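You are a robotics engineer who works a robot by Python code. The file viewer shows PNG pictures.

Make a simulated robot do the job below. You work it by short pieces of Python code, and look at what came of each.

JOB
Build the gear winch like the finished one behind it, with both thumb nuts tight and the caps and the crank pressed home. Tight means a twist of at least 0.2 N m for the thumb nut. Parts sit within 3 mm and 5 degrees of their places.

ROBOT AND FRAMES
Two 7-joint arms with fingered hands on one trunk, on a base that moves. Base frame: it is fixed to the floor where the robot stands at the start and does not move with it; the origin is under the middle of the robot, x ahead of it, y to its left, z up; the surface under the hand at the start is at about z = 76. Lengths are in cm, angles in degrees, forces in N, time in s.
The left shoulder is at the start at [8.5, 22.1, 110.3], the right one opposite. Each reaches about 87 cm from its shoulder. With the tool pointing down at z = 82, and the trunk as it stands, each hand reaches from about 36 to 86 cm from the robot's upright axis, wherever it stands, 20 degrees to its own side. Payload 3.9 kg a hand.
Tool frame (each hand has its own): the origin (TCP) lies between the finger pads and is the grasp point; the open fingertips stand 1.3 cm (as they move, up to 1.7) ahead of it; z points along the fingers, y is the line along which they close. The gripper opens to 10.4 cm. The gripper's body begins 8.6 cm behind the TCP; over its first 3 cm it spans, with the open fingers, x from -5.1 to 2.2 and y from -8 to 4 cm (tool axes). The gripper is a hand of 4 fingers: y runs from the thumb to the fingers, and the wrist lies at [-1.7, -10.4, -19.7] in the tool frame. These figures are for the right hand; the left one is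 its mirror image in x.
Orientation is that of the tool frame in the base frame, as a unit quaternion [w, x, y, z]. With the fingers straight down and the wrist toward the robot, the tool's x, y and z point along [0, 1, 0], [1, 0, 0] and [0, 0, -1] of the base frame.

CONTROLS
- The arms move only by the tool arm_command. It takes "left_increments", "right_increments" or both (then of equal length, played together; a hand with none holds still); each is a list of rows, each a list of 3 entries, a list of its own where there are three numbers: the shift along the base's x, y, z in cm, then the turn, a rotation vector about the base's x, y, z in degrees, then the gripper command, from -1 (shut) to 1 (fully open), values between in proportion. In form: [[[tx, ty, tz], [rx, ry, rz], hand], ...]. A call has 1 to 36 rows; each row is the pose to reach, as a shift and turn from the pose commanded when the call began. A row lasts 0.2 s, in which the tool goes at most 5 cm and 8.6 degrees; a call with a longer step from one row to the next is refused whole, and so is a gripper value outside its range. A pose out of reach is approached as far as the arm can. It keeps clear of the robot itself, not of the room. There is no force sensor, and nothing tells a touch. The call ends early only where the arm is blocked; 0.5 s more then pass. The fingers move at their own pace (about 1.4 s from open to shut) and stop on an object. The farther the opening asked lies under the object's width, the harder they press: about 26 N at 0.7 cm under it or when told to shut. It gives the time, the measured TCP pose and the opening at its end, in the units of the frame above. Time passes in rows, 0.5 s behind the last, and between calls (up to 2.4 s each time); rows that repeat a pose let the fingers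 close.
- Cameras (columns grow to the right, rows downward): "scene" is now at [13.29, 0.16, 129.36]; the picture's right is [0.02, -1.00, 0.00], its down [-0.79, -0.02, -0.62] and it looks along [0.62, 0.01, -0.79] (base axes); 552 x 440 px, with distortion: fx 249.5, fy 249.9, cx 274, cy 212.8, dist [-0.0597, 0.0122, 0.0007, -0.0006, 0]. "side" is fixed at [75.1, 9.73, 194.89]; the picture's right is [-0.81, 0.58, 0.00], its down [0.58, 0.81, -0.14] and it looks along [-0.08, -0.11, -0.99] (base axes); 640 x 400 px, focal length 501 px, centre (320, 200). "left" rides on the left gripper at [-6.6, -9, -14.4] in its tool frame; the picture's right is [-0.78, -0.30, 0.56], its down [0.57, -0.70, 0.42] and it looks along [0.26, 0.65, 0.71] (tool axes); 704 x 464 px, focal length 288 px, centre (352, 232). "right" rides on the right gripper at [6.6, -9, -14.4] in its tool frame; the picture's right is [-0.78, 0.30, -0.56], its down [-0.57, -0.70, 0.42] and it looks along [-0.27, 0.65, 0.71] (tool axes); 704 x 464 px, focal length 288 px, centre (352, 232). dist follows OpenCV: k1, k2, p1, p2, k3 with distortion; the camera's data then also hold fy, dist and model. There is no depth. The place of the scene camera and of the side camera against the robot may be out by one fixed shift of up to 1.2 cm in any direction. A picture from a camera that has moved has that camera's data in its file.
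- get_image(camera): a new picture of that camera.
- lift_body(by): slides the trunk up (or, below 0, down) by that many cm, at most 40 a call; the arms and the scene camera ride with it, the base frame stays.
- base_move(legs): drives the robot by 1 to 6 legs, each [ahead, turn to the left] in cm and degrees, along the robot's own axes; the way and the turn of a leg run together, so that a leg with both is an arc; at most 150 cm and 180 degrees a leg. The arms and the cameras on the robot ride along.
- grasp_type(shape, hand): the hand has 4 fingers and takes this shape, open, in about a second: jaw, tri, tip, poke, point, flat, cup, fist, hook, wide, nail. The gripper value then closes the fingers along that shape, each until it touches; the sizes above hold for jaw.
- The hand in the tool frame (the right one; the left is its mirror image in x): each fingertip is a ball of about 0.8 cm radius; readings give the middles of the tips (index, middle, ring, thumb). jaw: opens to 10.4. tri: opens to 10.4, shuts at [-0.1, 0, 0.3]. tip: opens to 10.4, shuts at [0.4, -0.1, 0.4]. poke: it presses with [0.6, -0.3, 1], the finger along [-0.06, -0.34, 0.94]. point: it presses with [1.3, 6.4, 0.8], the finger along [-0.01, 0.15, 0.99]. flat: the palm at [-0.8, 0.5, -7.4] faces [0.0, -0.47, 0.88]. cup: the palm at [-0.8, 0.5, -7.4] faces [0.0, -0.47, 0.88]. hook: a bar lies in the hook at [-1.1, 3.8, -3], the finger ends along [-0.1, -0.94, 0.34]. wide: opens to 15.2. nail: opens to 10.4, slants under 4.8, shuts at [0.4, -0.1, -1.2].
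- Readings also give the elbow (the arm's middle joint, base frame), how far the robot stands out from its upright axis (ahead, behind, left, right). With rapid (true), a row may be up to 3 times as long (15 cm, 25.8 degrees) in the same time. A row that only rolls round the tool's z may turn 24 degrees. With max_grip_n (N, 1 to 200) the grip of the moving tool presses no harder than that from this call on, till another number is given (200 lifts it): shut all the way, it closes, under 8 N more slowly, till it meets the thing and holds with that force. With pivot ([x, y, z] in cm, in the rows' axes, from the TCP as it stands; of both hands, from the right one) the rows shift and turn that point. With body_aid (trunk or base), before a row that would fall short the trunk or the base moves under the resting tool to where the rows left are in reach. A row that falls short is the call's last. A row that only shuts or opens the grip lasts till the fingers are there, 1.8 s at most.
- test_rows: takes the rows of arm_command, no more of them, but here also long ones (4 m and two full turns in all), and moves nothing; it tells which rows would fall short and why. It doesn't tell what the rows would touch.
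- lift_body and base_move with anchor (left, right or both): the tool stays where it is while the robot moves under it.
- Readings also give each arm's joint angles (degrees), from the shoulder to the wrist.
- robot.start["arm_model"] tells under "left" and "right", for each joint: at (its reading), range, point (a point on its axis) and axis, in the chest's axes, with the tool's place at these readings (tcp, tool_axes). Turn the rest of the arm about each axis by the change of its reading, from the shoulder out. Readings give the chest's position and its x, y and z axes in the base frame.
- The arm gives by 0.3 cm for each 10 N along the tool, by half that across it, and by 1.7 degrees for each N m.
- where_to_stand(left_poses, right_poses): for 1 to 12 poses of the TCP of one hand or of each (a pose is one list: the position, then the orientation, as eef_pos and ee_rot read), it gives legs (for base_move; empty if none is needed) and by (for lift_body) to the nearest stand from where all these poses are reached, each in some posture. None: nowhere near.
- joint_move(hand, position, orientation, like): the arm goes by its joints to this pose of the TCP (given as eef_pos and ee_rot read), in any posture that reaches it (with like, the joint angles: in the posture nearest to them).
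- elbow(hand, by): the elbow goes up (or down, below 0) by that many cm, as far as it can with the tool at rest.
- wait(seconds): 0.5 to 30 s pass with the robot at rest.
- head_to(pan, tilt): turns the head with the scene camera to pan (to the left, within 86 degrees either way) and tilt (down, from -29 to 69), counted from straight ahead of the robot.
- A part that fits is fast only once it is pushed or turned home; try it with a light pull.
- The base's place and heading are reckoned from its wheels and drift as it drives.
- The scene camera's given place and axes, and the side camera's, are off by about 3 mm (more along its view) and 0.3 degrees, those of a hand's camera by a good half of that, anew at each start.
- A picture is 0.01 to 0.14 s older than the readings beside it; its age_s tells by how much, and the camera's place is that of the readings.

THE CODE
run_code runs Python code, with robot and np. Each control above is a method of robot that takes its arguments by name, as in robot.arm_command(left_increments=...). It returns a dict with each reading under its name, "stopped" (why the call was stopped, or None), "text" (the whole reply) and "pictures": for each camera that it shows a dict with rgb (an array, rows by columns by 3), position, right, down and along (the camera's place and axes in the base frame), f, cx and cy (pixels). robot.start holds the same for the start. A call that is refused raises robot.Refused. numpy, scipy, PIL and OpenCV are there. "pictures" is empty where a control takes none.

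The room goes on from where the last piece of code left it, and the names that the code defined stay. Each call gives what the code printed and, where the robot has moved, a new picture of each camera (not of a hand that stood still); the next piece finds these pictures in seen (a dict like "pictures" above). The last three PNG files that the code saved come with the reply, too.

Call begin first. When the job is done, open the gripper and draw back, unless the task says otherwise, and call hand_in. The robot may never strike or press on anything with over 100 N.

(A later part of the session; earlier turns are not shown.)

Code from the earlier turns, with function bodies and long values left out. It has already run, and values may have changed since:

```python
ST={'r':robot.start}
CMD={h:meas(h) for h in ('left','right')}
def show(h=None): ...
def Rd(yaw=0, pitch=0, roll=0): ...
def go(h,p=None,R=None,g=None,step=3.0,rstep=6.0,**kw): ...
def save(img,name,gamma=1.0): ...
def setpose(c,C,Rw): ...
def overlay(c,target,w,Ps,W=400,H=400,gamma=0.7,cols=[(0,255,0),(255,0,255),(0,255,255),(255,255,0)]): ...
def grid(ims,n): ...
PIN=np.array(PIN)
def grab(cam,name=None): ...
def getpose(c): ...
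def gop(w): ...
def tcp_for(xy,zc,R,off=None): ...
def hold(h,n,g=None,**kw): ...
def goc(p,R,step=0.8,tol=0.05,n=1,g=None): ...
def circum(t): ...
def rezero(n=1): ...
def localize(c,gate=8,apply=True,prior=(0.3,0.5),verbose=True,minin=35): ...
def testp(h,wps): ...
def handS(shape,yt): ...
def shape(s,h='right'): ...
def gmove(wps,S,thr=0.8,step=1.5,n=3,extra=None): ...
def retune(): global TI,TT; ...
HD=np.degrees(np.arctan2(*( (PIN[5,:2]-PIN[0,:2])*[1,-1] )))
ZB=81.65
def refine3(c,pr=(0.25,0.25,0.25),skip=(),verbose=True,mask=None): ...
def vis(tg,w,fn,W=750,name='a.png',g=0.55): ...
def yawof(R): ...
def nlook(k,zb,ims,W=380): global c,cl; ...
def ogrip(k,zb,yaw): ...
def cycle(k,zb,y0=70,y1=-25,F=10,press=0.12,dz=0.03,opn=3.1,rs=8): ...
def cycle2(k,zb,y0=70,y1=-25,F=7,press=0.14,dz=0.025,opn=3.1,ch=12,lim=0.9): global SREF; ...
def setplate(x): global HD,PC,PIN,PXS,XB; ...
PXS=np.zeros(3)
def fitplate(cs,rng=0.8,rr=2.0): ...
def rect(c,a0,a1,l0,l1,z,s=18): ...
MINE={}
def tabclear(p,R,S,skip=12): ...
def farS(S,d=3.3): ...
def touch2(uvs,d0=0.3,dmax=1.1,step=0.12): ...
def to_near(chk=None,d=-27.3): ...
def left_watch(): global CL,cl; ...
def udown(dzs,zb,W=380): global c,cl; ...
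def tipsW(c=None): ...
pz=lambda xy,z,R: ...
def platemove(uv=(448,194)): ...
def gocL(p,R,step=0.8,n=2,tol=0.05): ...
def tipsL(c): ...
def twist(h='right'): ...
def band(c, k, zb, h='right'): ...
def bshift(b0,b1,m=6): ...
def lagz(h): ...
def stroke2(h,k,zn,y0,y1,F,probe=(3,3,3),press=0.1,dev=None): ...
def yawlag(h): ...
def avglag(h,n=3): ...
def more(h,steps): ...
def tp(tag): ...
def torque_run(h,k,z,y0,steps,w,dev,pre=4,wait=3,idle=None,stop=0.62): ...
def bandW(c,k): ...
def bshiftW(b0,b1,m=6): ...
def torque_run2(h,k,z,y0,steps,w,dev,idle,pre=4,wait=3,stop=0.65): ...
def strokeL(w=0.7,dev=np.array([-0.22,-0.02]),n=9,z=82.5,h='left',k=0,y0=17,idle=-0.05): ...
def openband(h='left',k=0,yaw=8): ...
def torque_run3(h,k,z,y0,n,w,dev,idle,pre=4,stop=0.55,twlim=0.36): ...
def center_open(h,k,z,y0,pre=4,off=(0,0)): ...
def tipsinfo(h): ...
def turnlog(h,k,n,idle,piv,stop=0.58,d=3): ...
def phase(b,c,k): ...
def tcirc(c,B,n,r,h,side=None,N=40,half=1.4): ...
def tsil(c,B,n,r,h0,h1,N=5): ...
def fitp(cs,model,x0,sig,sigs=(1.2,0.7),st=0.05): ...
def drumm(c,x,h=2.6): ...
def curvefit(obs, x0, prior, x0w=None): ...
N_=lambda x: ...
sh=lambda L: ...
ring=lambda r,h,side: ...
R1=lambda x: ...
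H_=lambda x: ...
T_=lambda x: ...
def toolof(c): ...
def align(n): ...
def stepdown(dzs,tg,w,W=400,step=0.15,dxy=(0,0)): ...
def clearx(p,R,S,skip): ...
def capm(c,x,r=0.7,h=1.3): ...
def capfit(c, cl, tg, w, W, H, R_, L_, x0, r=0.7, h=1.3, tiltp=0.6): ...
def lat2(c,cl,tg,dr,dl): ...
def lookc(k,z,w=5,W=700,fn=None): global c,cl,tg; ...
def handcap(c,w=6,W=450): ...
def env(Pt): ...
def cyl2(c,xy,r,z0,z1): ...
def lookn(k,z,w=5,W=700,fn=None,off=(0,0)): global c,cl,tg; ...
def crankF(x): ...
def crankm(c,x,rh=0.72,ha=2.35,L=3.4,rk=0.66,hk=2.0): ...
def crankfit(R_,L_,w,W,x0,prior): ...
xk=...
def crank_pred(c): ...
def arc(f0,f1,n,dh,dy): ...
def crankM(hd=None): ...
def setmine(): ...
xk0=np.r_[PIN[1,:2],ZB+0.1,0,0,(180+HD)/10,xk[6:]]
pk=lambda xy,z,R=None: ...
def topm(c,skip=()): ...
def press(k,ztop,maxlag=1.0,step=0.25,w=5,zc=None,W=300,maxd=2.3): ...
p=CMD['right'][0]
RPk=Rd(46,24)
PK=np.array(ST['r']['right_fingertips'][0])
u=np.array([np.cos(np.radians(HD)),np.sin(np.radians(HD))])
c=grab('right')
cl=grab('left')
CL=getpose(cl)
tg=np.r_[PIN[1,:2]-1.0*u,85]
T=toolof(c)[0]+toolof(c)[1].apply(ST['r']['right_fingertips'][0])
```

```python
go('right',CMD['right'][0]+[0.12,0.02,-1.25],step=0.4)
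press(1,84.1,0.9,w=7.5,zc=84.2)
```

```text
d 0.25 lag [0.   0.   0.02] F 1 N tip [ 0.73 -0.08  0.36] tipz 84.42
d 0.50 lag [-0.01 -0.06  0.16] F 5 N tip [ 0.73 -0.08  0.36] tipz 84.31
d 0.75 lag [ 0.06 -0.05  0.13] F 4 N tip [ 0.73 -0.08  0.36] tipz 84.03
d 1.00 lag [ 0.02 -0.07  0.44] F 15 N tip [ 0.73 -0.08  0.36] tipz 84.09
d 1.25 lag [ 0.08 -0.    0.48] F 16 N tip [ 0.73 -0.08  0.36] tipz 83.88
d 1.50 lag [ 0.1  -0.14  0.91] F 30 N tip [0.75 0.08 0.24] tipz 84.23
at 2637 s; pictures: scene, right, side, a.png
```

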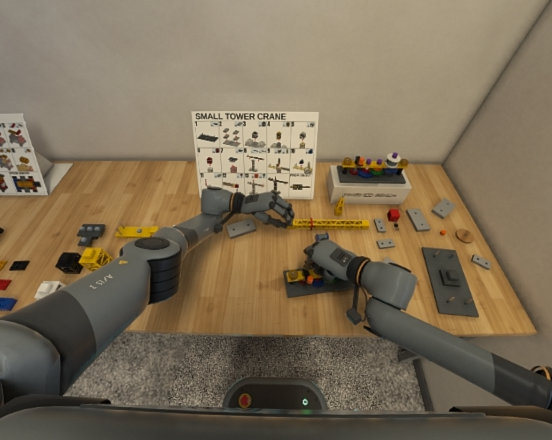

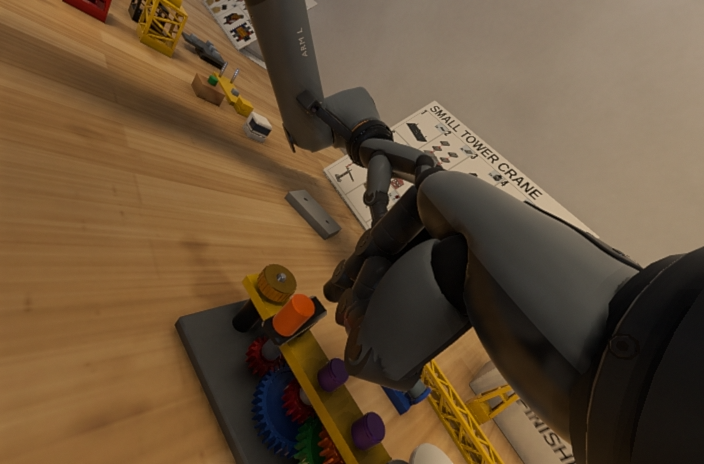

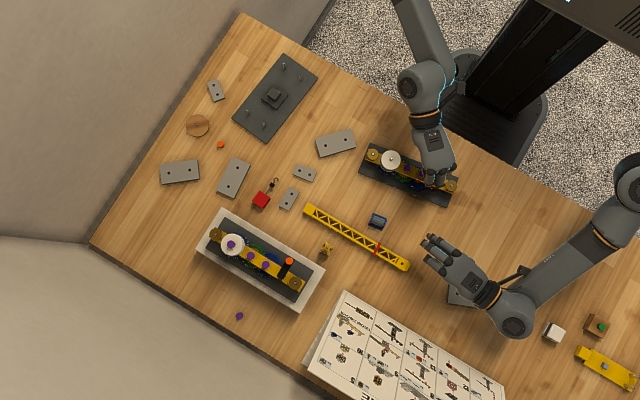

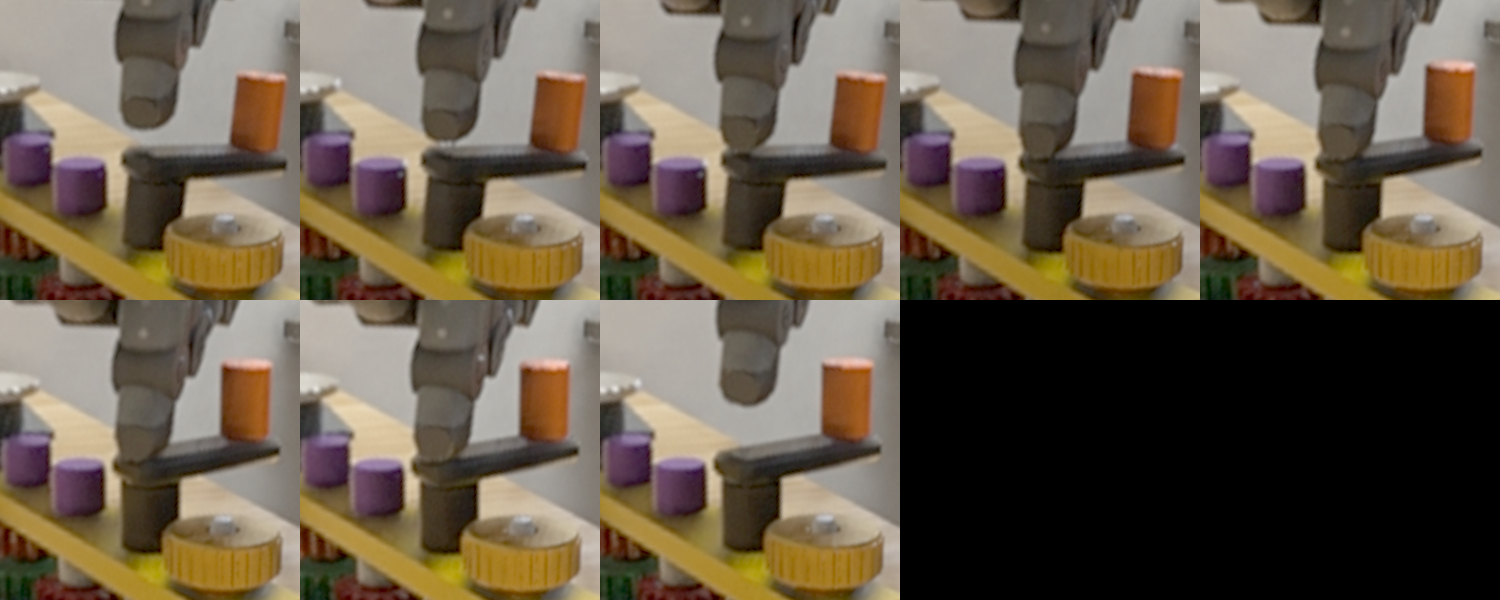

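```python
p=CMD['right'][0];go('right',np.r_[p[:2],90],step=1.0);go('right',np.r_[43,-14.5,91.],Rd(15,1),step=1.5,rstep=5)
retune();rezero();c=grab('right');localize(c);cl=grab('left');setpose(cl,*CL)
x_old=PXS.copy();setplate(fitplate([c],0.2,1.0));print(PXS-x_old);refine3(cl);CL=getpose(cl);setmine()
xk0=np.r_[PIN[1,:2],ZB+0.1,0,0,(180+HD)/10,xk[6:]]
lookn(1,84.0,8,750,off=np.array([-1.5,-0.2]),fn=lambda cc:[crankm(cc,xk0)[0],topm(cc)[0]])
```

```text
loc right inl 178 / 215 tcp dev [-0.038  0.045 -0.092] rot [ 0.206  0.191 -0.177]
heading 25.123758533032685
loc right inl 184 / 217 tcp dev [-0.247  0.18  -0.038] rot [-0.001  0.2    0.004]
loc right inl 181 / 213 tcp dev [ 0.007  0.003 -0.009] rot [-0.004 -0.014 -0.005]
plate [-1.535 -0.885 -2.654] score 182
[0.027 0.025 0.013]
refine3 left [-0.031 -0.094 -0.068] score 195 -> 199
dev [ 0.01 -0.01  0.  ] tcp [ 42.97 -14.47  90.93] 0.0 [[0.75, 0.02, 0.28], [-1.1, -0.32, -4.6], [0.55, -0.4, -3.93]]
at 2641 s; pictures: scene, right, side, a.png
```

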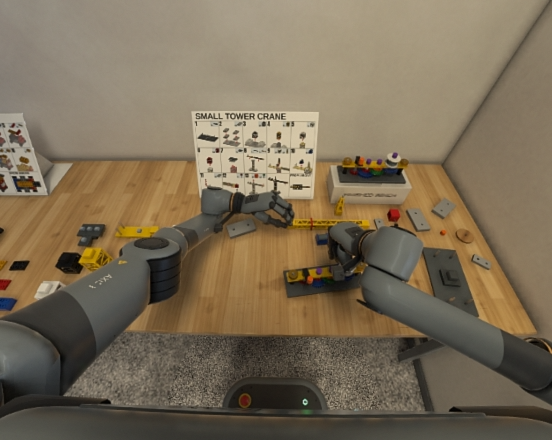

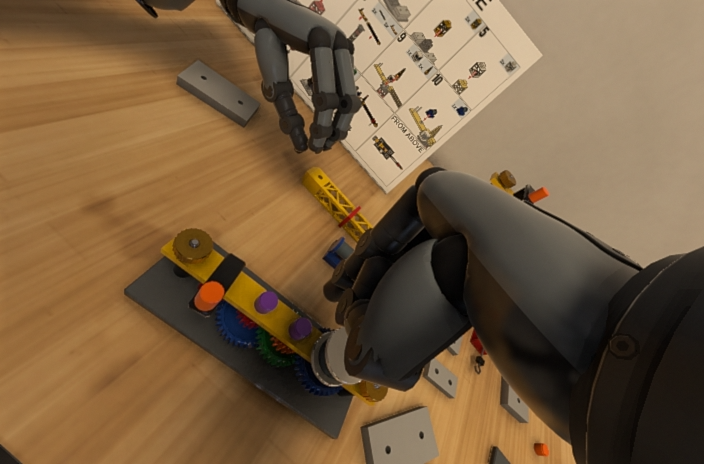

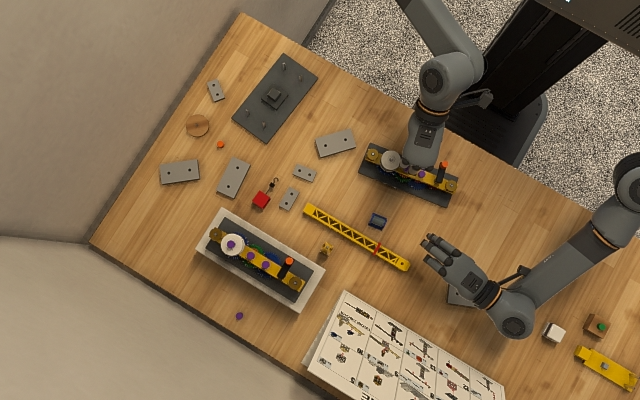

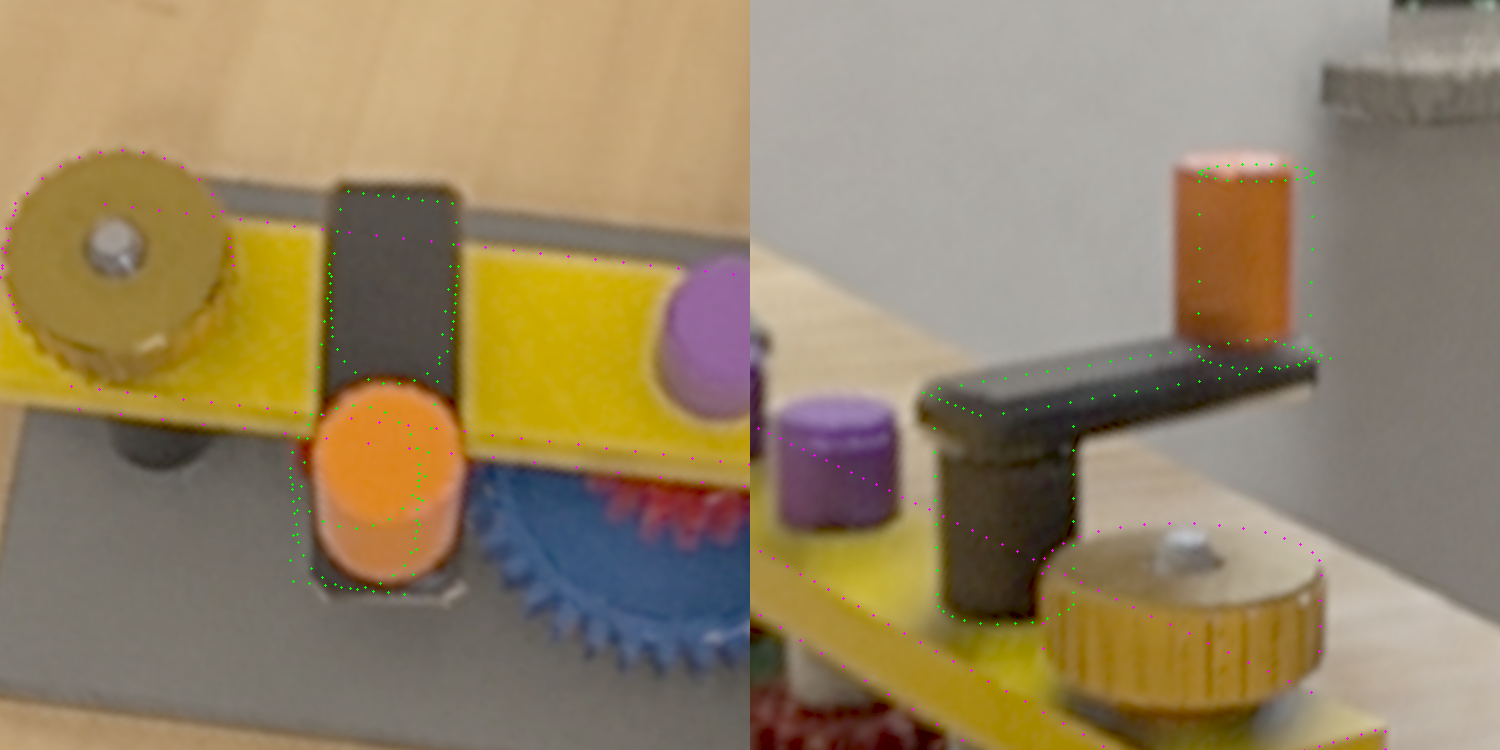

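```python
xk2=crankfit({'c+':[(455,187)],'c-':[(333,183)],'e+':[(460,300),(461,380)],'e-':[(327,300),(323,380)],'ktf':[(390,381),(340,400),(440,400)],'ktn':[(390,520)],'kbn':[(385,585)],'kl':[(313,480)],'kr':[(464,480)]},
  {'sl':[(938,470),(941,590)],'sr':[(1079,470)],'bn':[(960,617),(1000,622)],'kl':[(1176,200),(1177,310)],'kr':[(1294,200),(1292,310)],'ktn':[(1235,175)],'kbn':[(1235,349)]},8,750,xk0,np.array([.05,.05,.1,1,1,3,.05,.1,.1,.05,.1]));print(180+HD)
go('right',np.r_[45,-14.5,94.],step=1.5);r=shape('tri');hold('right',2);print(ST['r']['right_fingertips']);hold('right',1,gop(2.6));hold('right',3);print(ST['r']['right_fingertips'])
```

```text
res [-0.1   0.01  0.03  0.02 -0.13 -0.15  0.04  0.05  0.02 -0.01  0.02 -0.02  0.01 -0.02  0.06  0.04  0.01  0.09 -0.    0.    0.12  0.09  0.01 -0.03  0.05  0.03]
[42.259 -7.999 81.795  0.319 -0.089 19.381  0.706  2.322  3.253  0.704  1.921] tilt [ 1.829 -0.512] dir 193.8097129077585
188.28775900719992
[[1.21, 5.68, 0.23], [-1.07, 6.02, 0.45], [-3.0, -0.73, -5.45], [-0.08, -6.0, 0.06]]
[[0.86, 2.04, 0.44], [-1.08, 2.07, 0.36], [-3.0, -0.73, -5.45], [-0.01, -2.09, 0.26]]
at 2646 s; pictures: scene, right, side, a.png
```

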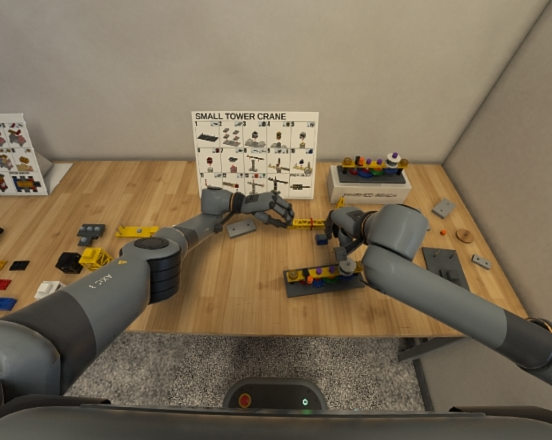

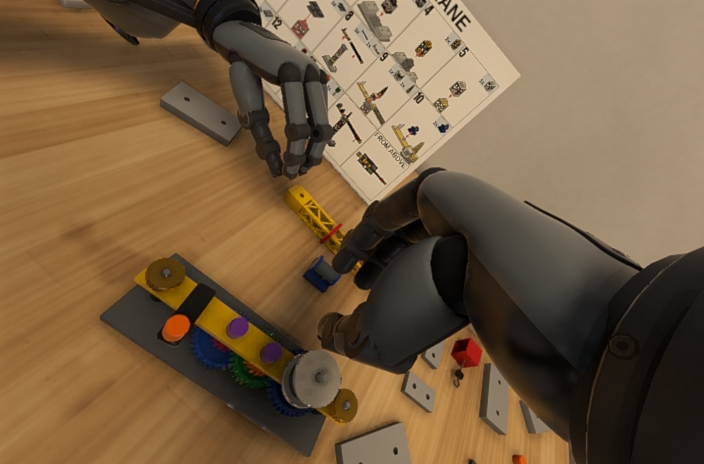

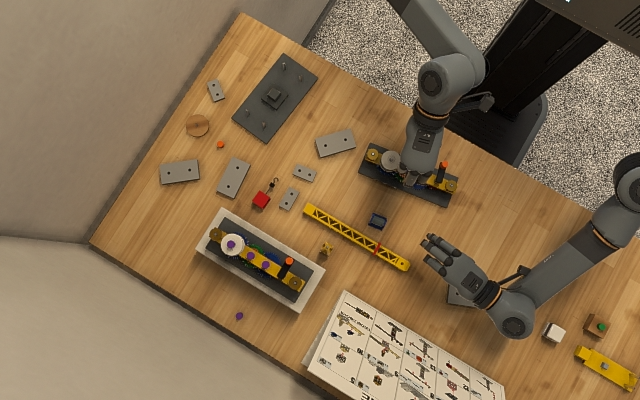

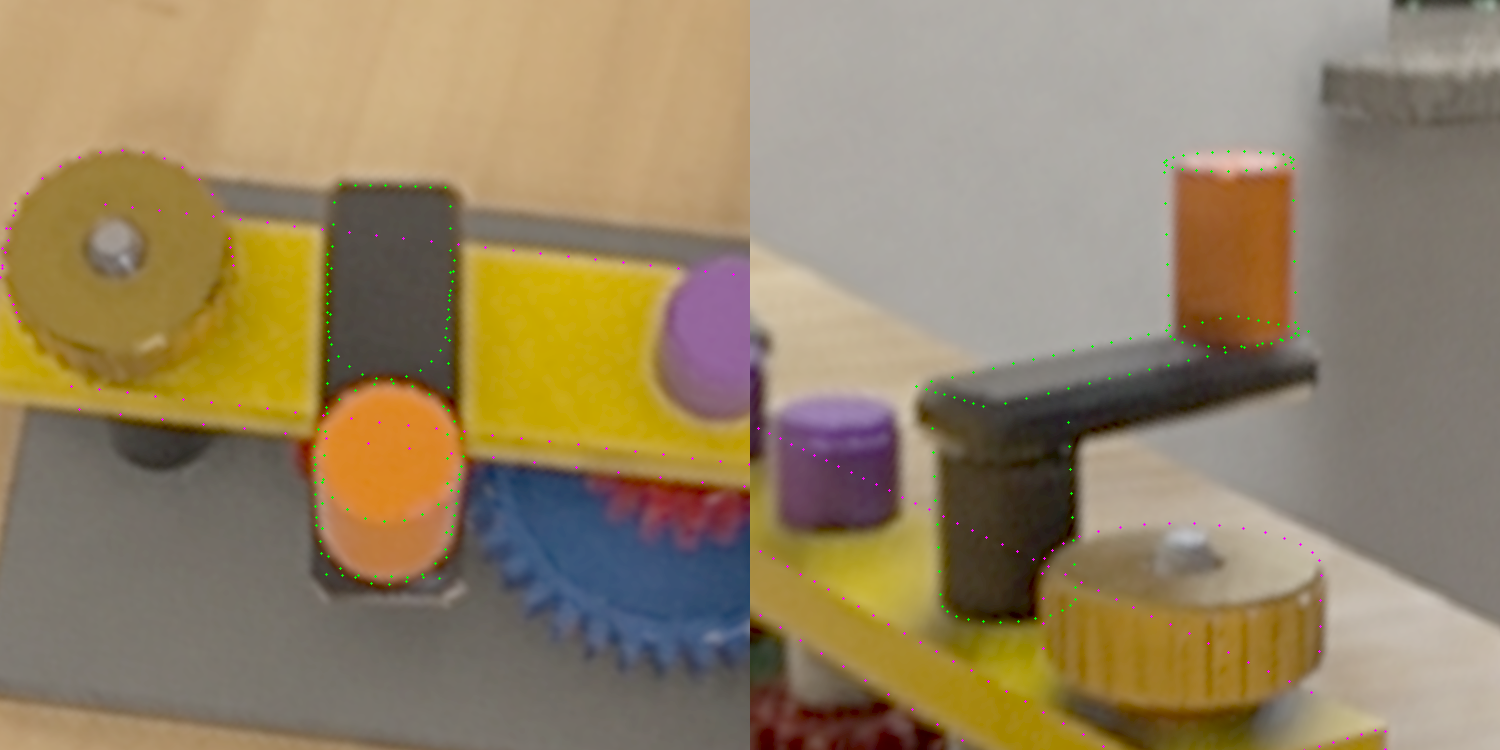

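```python
n,d,e=crankF(xk2);Kc=xk2[:3]+d*xk2[8]+n*(xk2[7]+1.2);print(Kc)
RH=Rd(12,1);G=np.array([-0.1,-0.08,0.35]);MINE.pop('khandle')
So=handS('tri',2.1);gmove([(np.r_[41,-10,92.],RH),(tcp_for(Kc,88.2,RH,G),RH)],So,thr=0.5,step=1.5)
rezero();c=goc(tcp_for(Kc,85.35,RH,G),RH,step=0.7)
def snap2(w=9,W=450,off=(-1.5,-0.2),z=84.3):
    c=grab('right');localize(c,verbose=False);cl=grab('left');setpose(cl,*CL)
    return [overlay(cc,np.r_[PIN[1,:2]+off,z],w,[crankm(cc,np.r_[PIN[1,:2],ZB+0.13,0,0,(180+HD)/10,0.7,2.32,3.25,0.68,1.95])[0],topm(cc)[0]],W,W,0.5) for cc in(c,cl)]
ims=snap2()
hold('right',1,-1,max_grip_n=1.5);hold('right',5);print(ST['r']['right_fingertips']);ims+=snap2()
tdir=np.array([np.cos(np.radians(101)),np.sin(np.radians(101)),0])
go('right',CMD['right'][0]+0.33*tdir,step=0.08);print(ST['r']['right_fingertips']);ims+=snap2()
save(grid(ims[::2]+ims[1::2],3),'a.png')
```

```text
[39.214 -8.808 85.408]
min clear 3.24 now (np.float64(3.1520531643665106), 'karm', np.int64(21))
loc right inl 140 / 161 tcp dev [-0.287  0.157  0.086] rot [-0.056  0.021  0.157]
loc right inl 119 / 141 tcp dev [0.091 0.039 0.031] rot [0.045 0.175 0.051]
loc right inl 120 / 155 tcp dev [ 0.085 -0.038  0.017] rot [0.043 0.156 0.051]
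[[0.78, 1.1, 0.35], [-0.99, 0.87, 0.43], [-3.04, -0.73, -5.57], [0.0, -1.52, 0.37]]
[[0.85, 1.02, 0.4], [-0.99, 0.87, 0.43], [-3.04, -0.73, -5.57], [0.0, -1.52, 0.37]]
at 2654 s; pictures: scene, right, side, a.png
```

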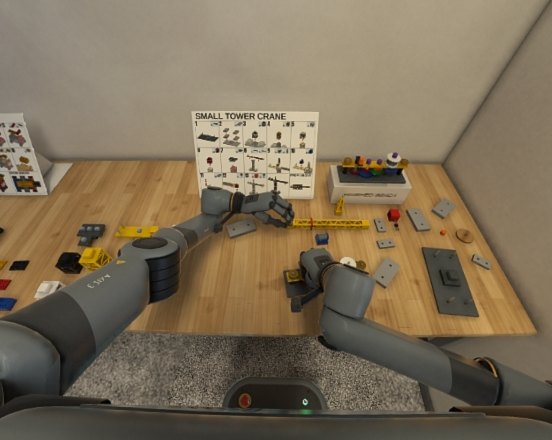

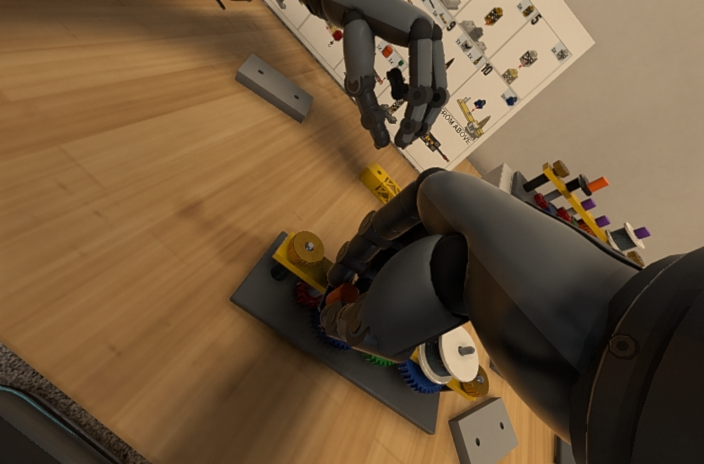

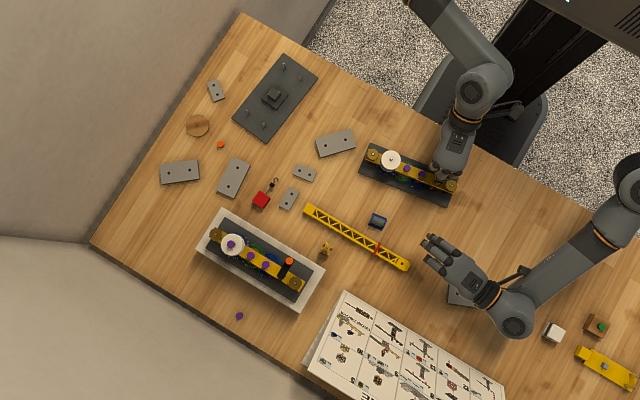

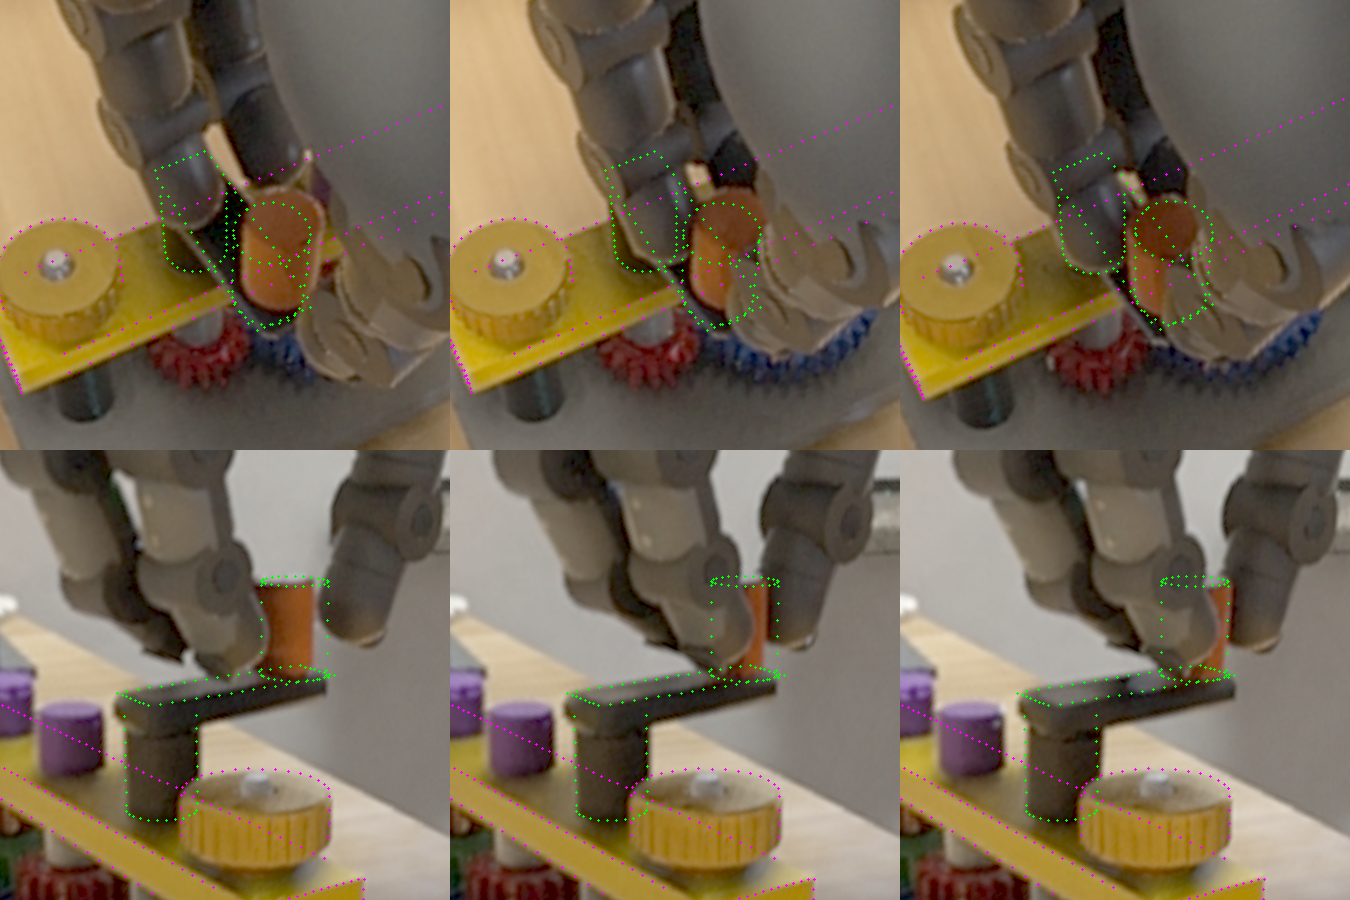

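```python
hold('right',1,gop(2.6));hold('right',3);p=CMD['right'][0]
go('right',p+[0,0,2.8],step=0.6);go('right',np.r_[43,-14.5,91.],Rd(15,1),step=1.5,rstep=5);rezero();setmine()
xk0=np.r_[PIN[1,:2],ZB+0.13,0,0,(180+HD)/10,0.7,2.32,3.25,0.68,1.95]
lookn(1,84.0,8,750,off=np.array([-1.5,-0.2]),fn=lambda cc:[crankm(cc,xk0)[0],topm(cc)[0]])
```

```text
loc right inl 175 / 204 tcp dev [-0.365  0.264  0.005] rot [ 0.015  0.118 -0.028]
dev [ 0.01 -0.    0.02] tcp [ 43.12 -14.45  91.11] 2.73 [[0.87, 1.95, 0.4], [-1.04, 1.94, 0.37], [-0.02, -2.23, 0.19]]
at 2659 s; pictures: scene, right, side, a.png
```

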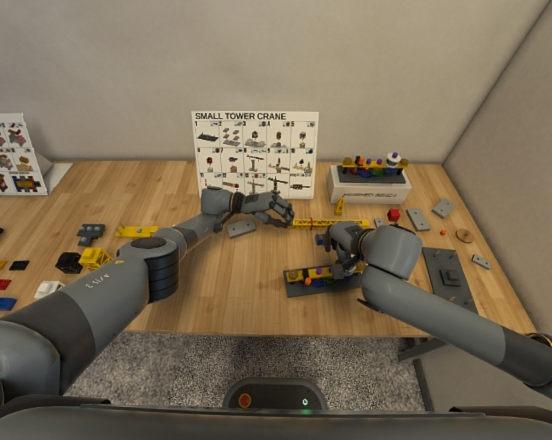

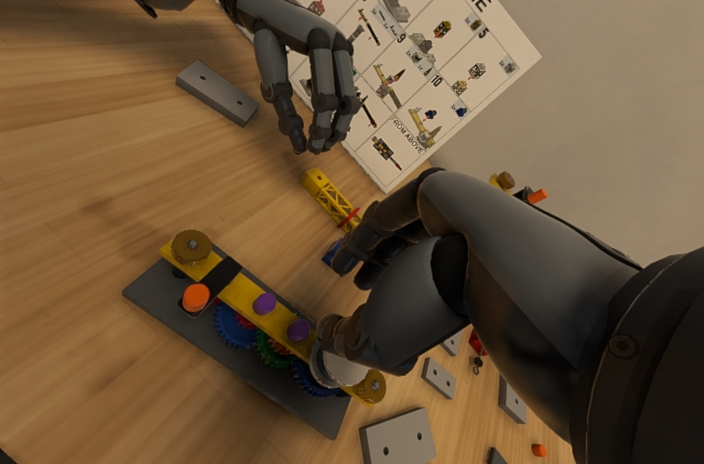

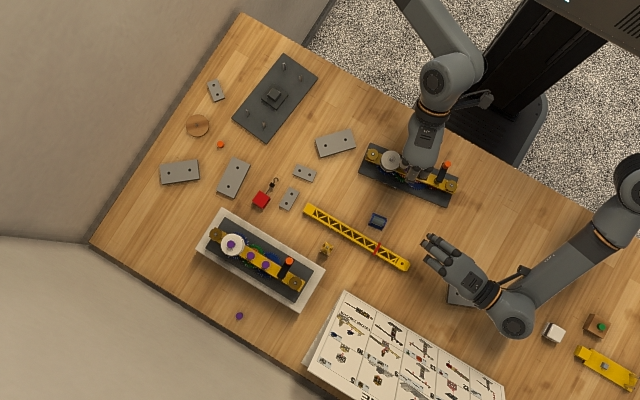

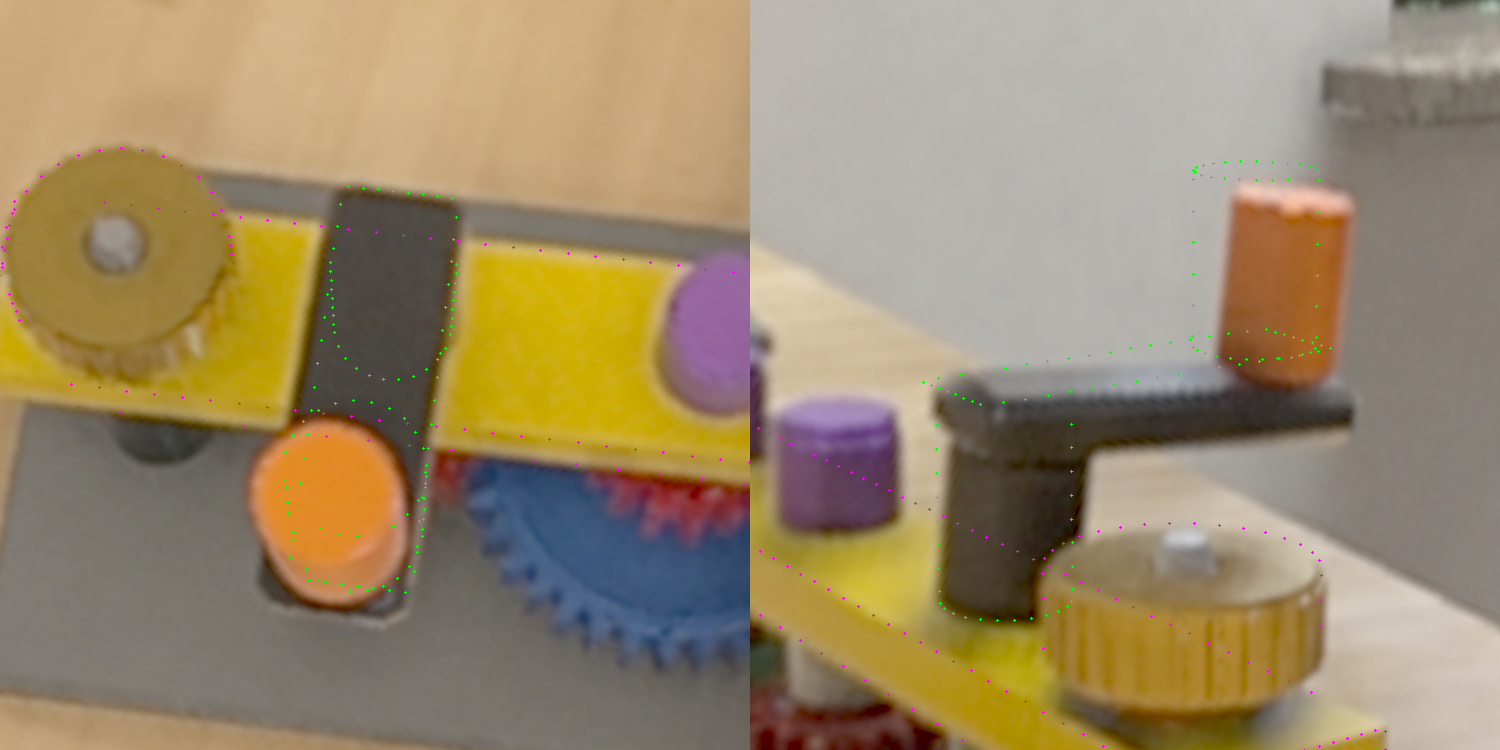

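```python
def pulltest(k,zb,R,F=1.2,dz=0.5,hgt=1.15):
    G=np.array([-0.1,-0.1,0.35]);hold('right',1,gop(2.5));hold('right',1)
    print(clearx(tcp_for(PIN[k],zb+hgt,R,G),R,handS('tri',2.1),('mybar','pin%d'%k,'cap%d'%k,'drum' if k==4 else '')))
    go('right',tcp_for(PIN[k],89.5,R,G),R,step=1.5);rezero();go('right',tcp_for(PIN[k],zb+3.2,R,G),R,step=1.0);c=goc(tcp_for(PIN[k],zb+hgt,R,G),R,step=0.5)
    def sn():
        c=grab('right');o=localize(c,verbose=False);cl=grab('left');setpose(cl,*CL);print((o[0]-CMD['right'][0]).round(2) if o else None,np.array(ST['r']['right_fingertips'])[[0,1,3]].tolist())
        return [overlay(cc,np.r_[PIN[k,:2],zb+0.9],5.5,[capm(cc,np.r_[PIN[k,:2],zb+0.1,0,0],0.74)[0]],350,350,0.5) for cc in(c,cl)]
    hold('right',1,-1,max_grip_n=F);hold('right',6);ims=sn();p0=CMD['right'][0].copy()
    for d in (dz*0.5,dz): go('right',p0+[0,0,d],R,step=0.08);ims+=sn()
    hold('right',1,gop(2.5));hold('right',2);go('right',p0+[0,0,3.5],R,step=0.8);ims+=sn()
    save(grid(ims[::2]+ims[1::2],4),'a.png')
pulltest(2,ZB,Rd(20,1))
```

```text
(1.34, 'khub', 21)
loc right inl 138 / 148 tcp dev [-0.291  0.249  0.015] rot [ 0.019 -0.062  0.012]
loc right inl 124 / 150 tcp dev [-0.121 -0.134  0.199] rot [-0.044  0.309  0.139]
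loc right inl 134 / 170 tcp dev [-0.046 -0.136  0.231] rot [-0.074  0.274  0.132]
[-0.06 -0.13  0.22] [[0.84, 1.1, 0.4], [-1.07, 0.88, 0.46], [0.0, -1.63, 0.3]]
[-0.09 -0.11  0.11] [[0.84, 1.1, 0.4], [-1.07, 0.88, 0.46], [0.0, -1.63, 0.3]]
[-0.11 -0.11  0.19] [[0.84, 1.1, 0.4], [-1.07, 0.88, 0.46], [-0.03, -1.55, 0.25]]
[-0.03 -0.08  0.14] [[0.96, 2.05, 0.41], [-1.14, 2.03, 0.47], [0.12, -2.13, 0.36]]
at 2672 s; pictures: scene, right, side, a.png
```

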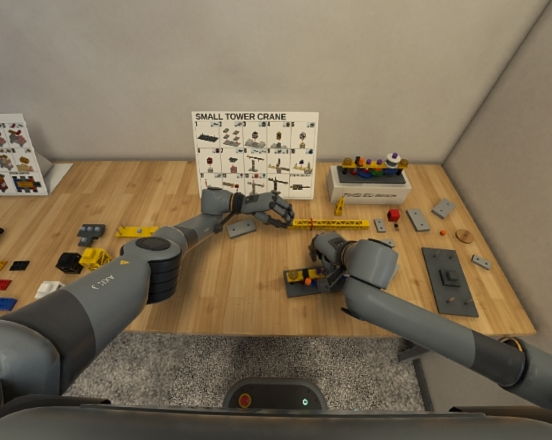

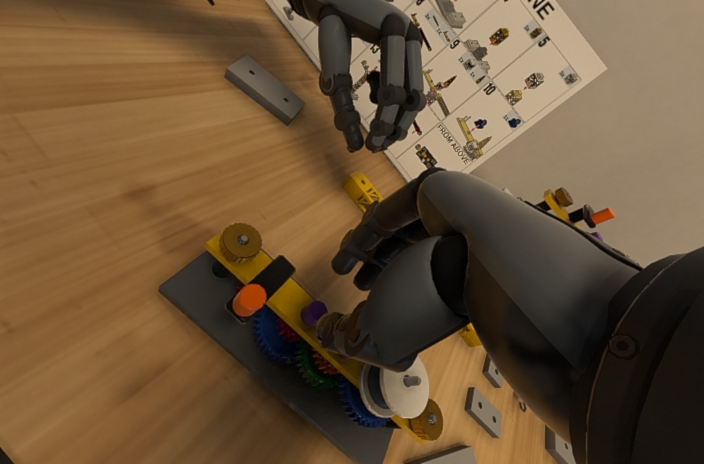

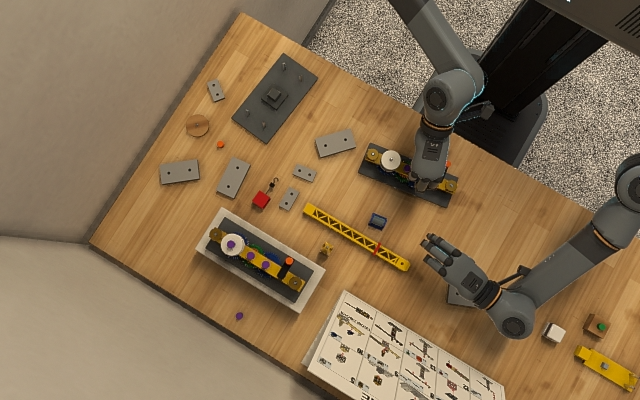

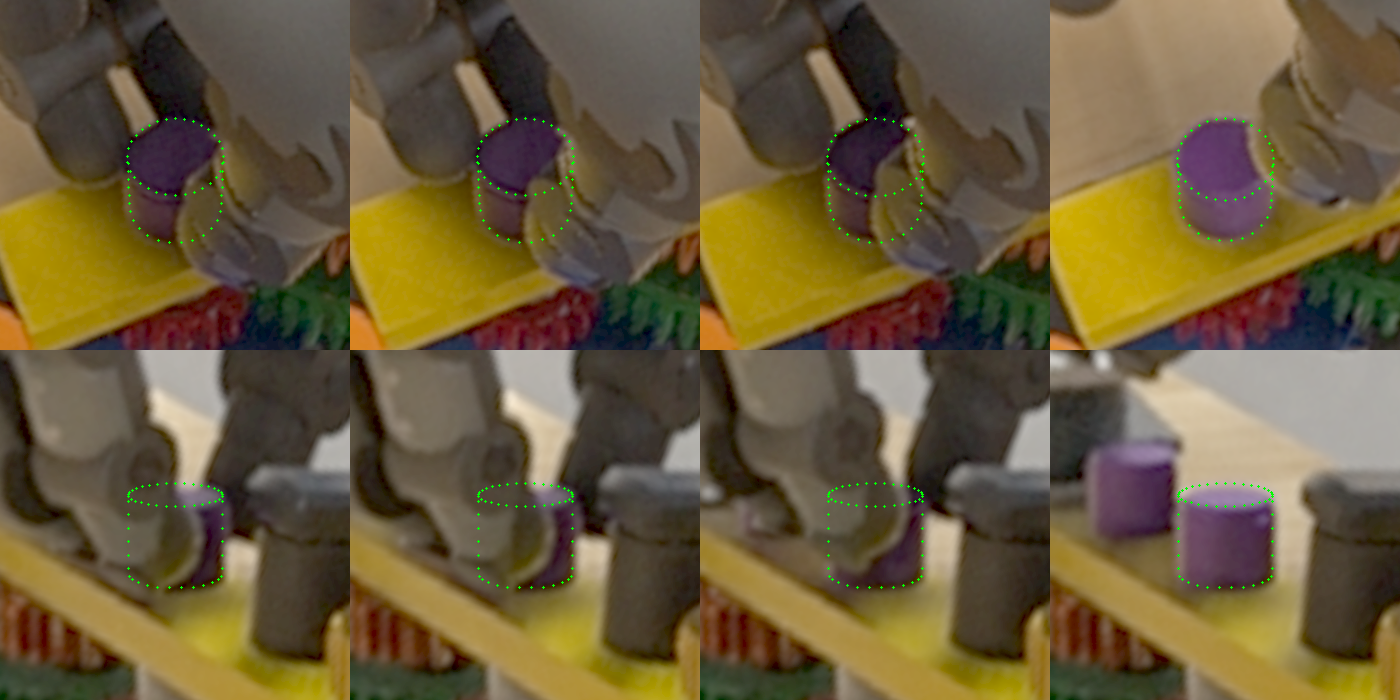

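```python
go('right',np.r_[CMD['right'][0][:2],89.5],step=1.0)
pulltest(3,ZB,Rd(28,1),F=1.5,dz=0.6,hgt=1.1)
```

```text
(0.98, 'cap2', 21)
loc right inl 142 / 167 tcp dev [-0.309  0.144 -0.052] rot [-0.021  0.109 -0.048]
loc right inl 151 / 189 tcp dev [ 0.119 -0.075 -0.087] rot [-0.005 -0.143  0.223]
loc right inl 162 / 205 tcp dev [ 0.183 -0.038 -0.077] rot [ 0.052 -0.204  0.234]
[ 0.15 -0.04 -0.13] [[0.81, 1.09, 0.43], [-1.12, 0.86, 0.33], [-0.01, -1.75, 0.3]]
[ 0.14 -0.06 -0.17] [[0.81, 1.09, 0.43], [-1.12, 0.86, 0.33], [-0.01, -1.75, 0.3]]
[ 0.14 -0.06 -0.13] [[0.81, 1.09, 0.43], [-1.12, 0.86, 0.33], [0.0, -1.64, 0.3]]
[ 0.1 -0.1 -0.1] [[0.92, 1.96, 0.4], [-1.07, 2.02, 0.39], [-0.02, -2.04, 0.22]]
at 2686 s; pictures: scene, right, side, a.png
```

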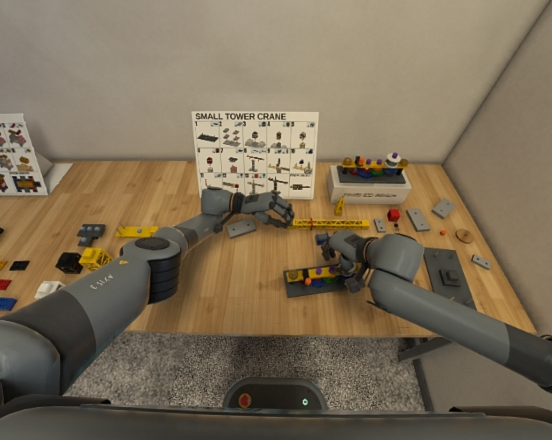

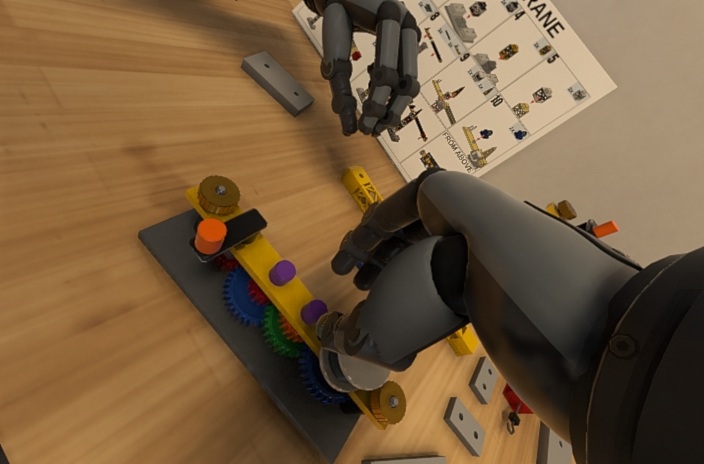

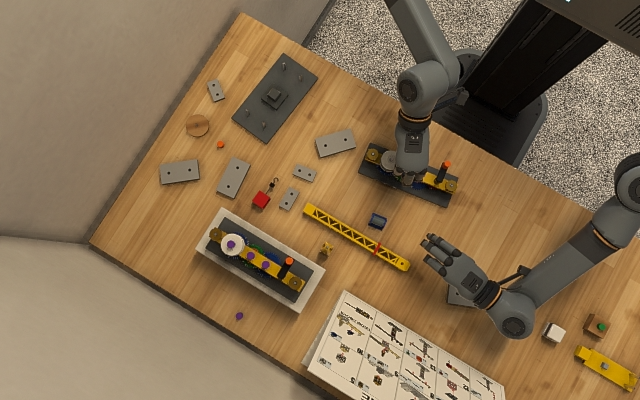

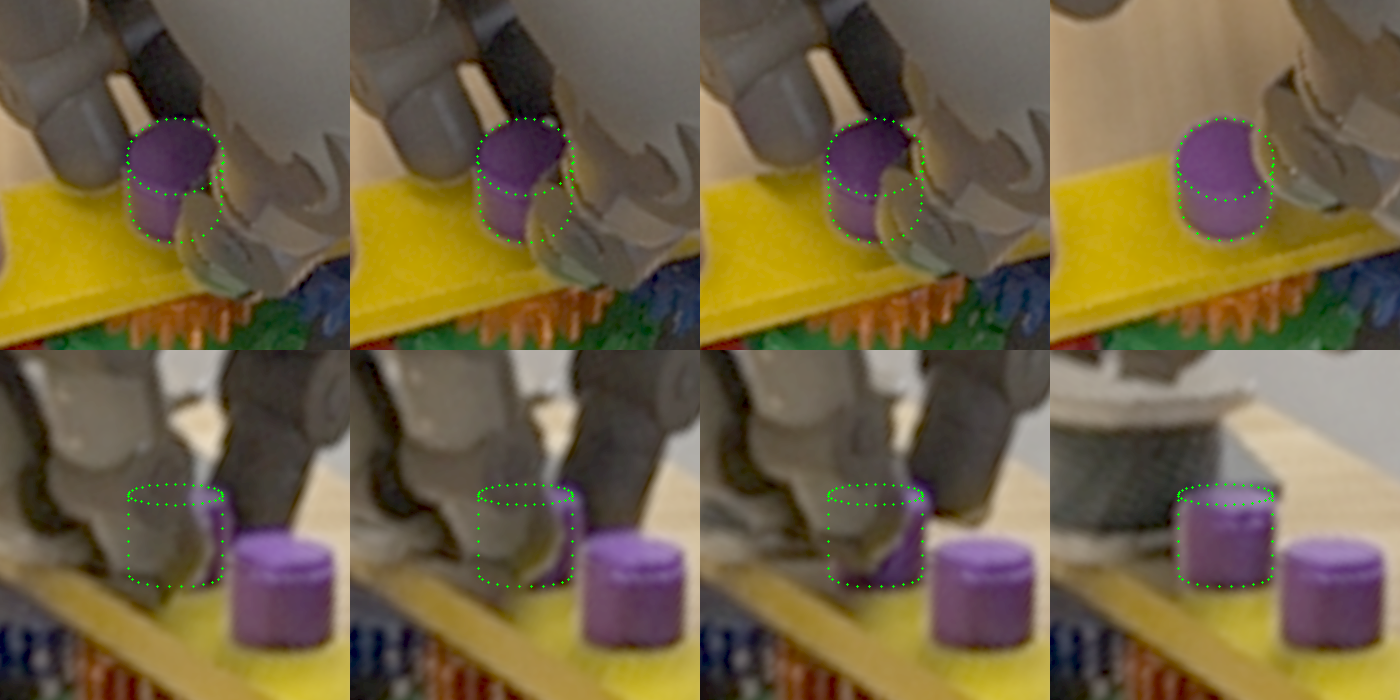

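```python
def pulltest2(k,zb,R,F=3,dzs=(0.2,0.4),hgt=1.1,dxy=(0,0)):
    G=np.array([-0.1,-0.1,0.35]);hold('right',1,gop(2.2));hold('right',1)
    c=goc(tcp_for(PIN[k,:2]+dxy,zb+hgt,R,G),R,step=0.6)
    def sn():
        c=grab('right');o=localize(c,verbose=False);cl=grab('left');setpose(cl,*CL);print((o[0]-CMD['right'][0]).round(2) if o else None,np.array(ST['r']['right_fingertips'])[[0,1,3]].tolist(),'r %.2f'%circum(ST['r']['right_fingertips'])[1])
        return [overlay(cc,np.r_[PIN[k,:2],zb+0.7],5.5,[capm(cc,np.r_[PIN[k,:2],zb+0.1,0,0],0.74)[0],topm(cc)[0]],350,350,0.5) for cc in(c,cl)]
    hold('right',1,-1,max_grip_n=F);hold('right',10);ims=sn();p0=CMD['right'][0].copy()
    for d in dzs: go('right',p0+[0,0,d],R,step=0.08);ims+=sn()
    save(grid(ims[::2]+ims[1::2],len(dzs)+1),'a.png');return p0
pT=pulltest2(3,ZB,Rd(28,1),3,(0.2,0.4,0.6),dxy=(0.08,0.03))
```

```text
loc right inl 146 / 181 tcp dev [ 0.028 -0.048 -0.05 ] rot [-0.007 -0.203  0.211]
loc right inl 147 / 184 tcp dev [ 0.093 -0.121 -0.113] rot [ 0.042 -0.159  0.225]
[ 0.06 -0.03 -0.14] [[0.83, 0.91, 0.42], [-1.11, 0.78, 0.33], [0.05, -1.65, 0.26]] r 1.44
[ 0.07 -0.05 -0.19] [[0.83, 0.91, 0.42], [-1.11, 0.78, 0.33], [0.05, -1.65, 0.26]] r 1.44
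[ 0.09 -0.09 -0.15] [[0.81, 1.02, 0.37], [-1.11, 0.78, 0.33], [-0.16, -1.76, 0.3]] r 1.51
[ 0.1  -0.15 -0.18] [[0.81, 1.02, 0.37], [-1.13, 0.76, 0.33], [-0.18, -1.58, 0.23]] r 1.44
at 2695 s; pictures: scene, right, side, a.png
```

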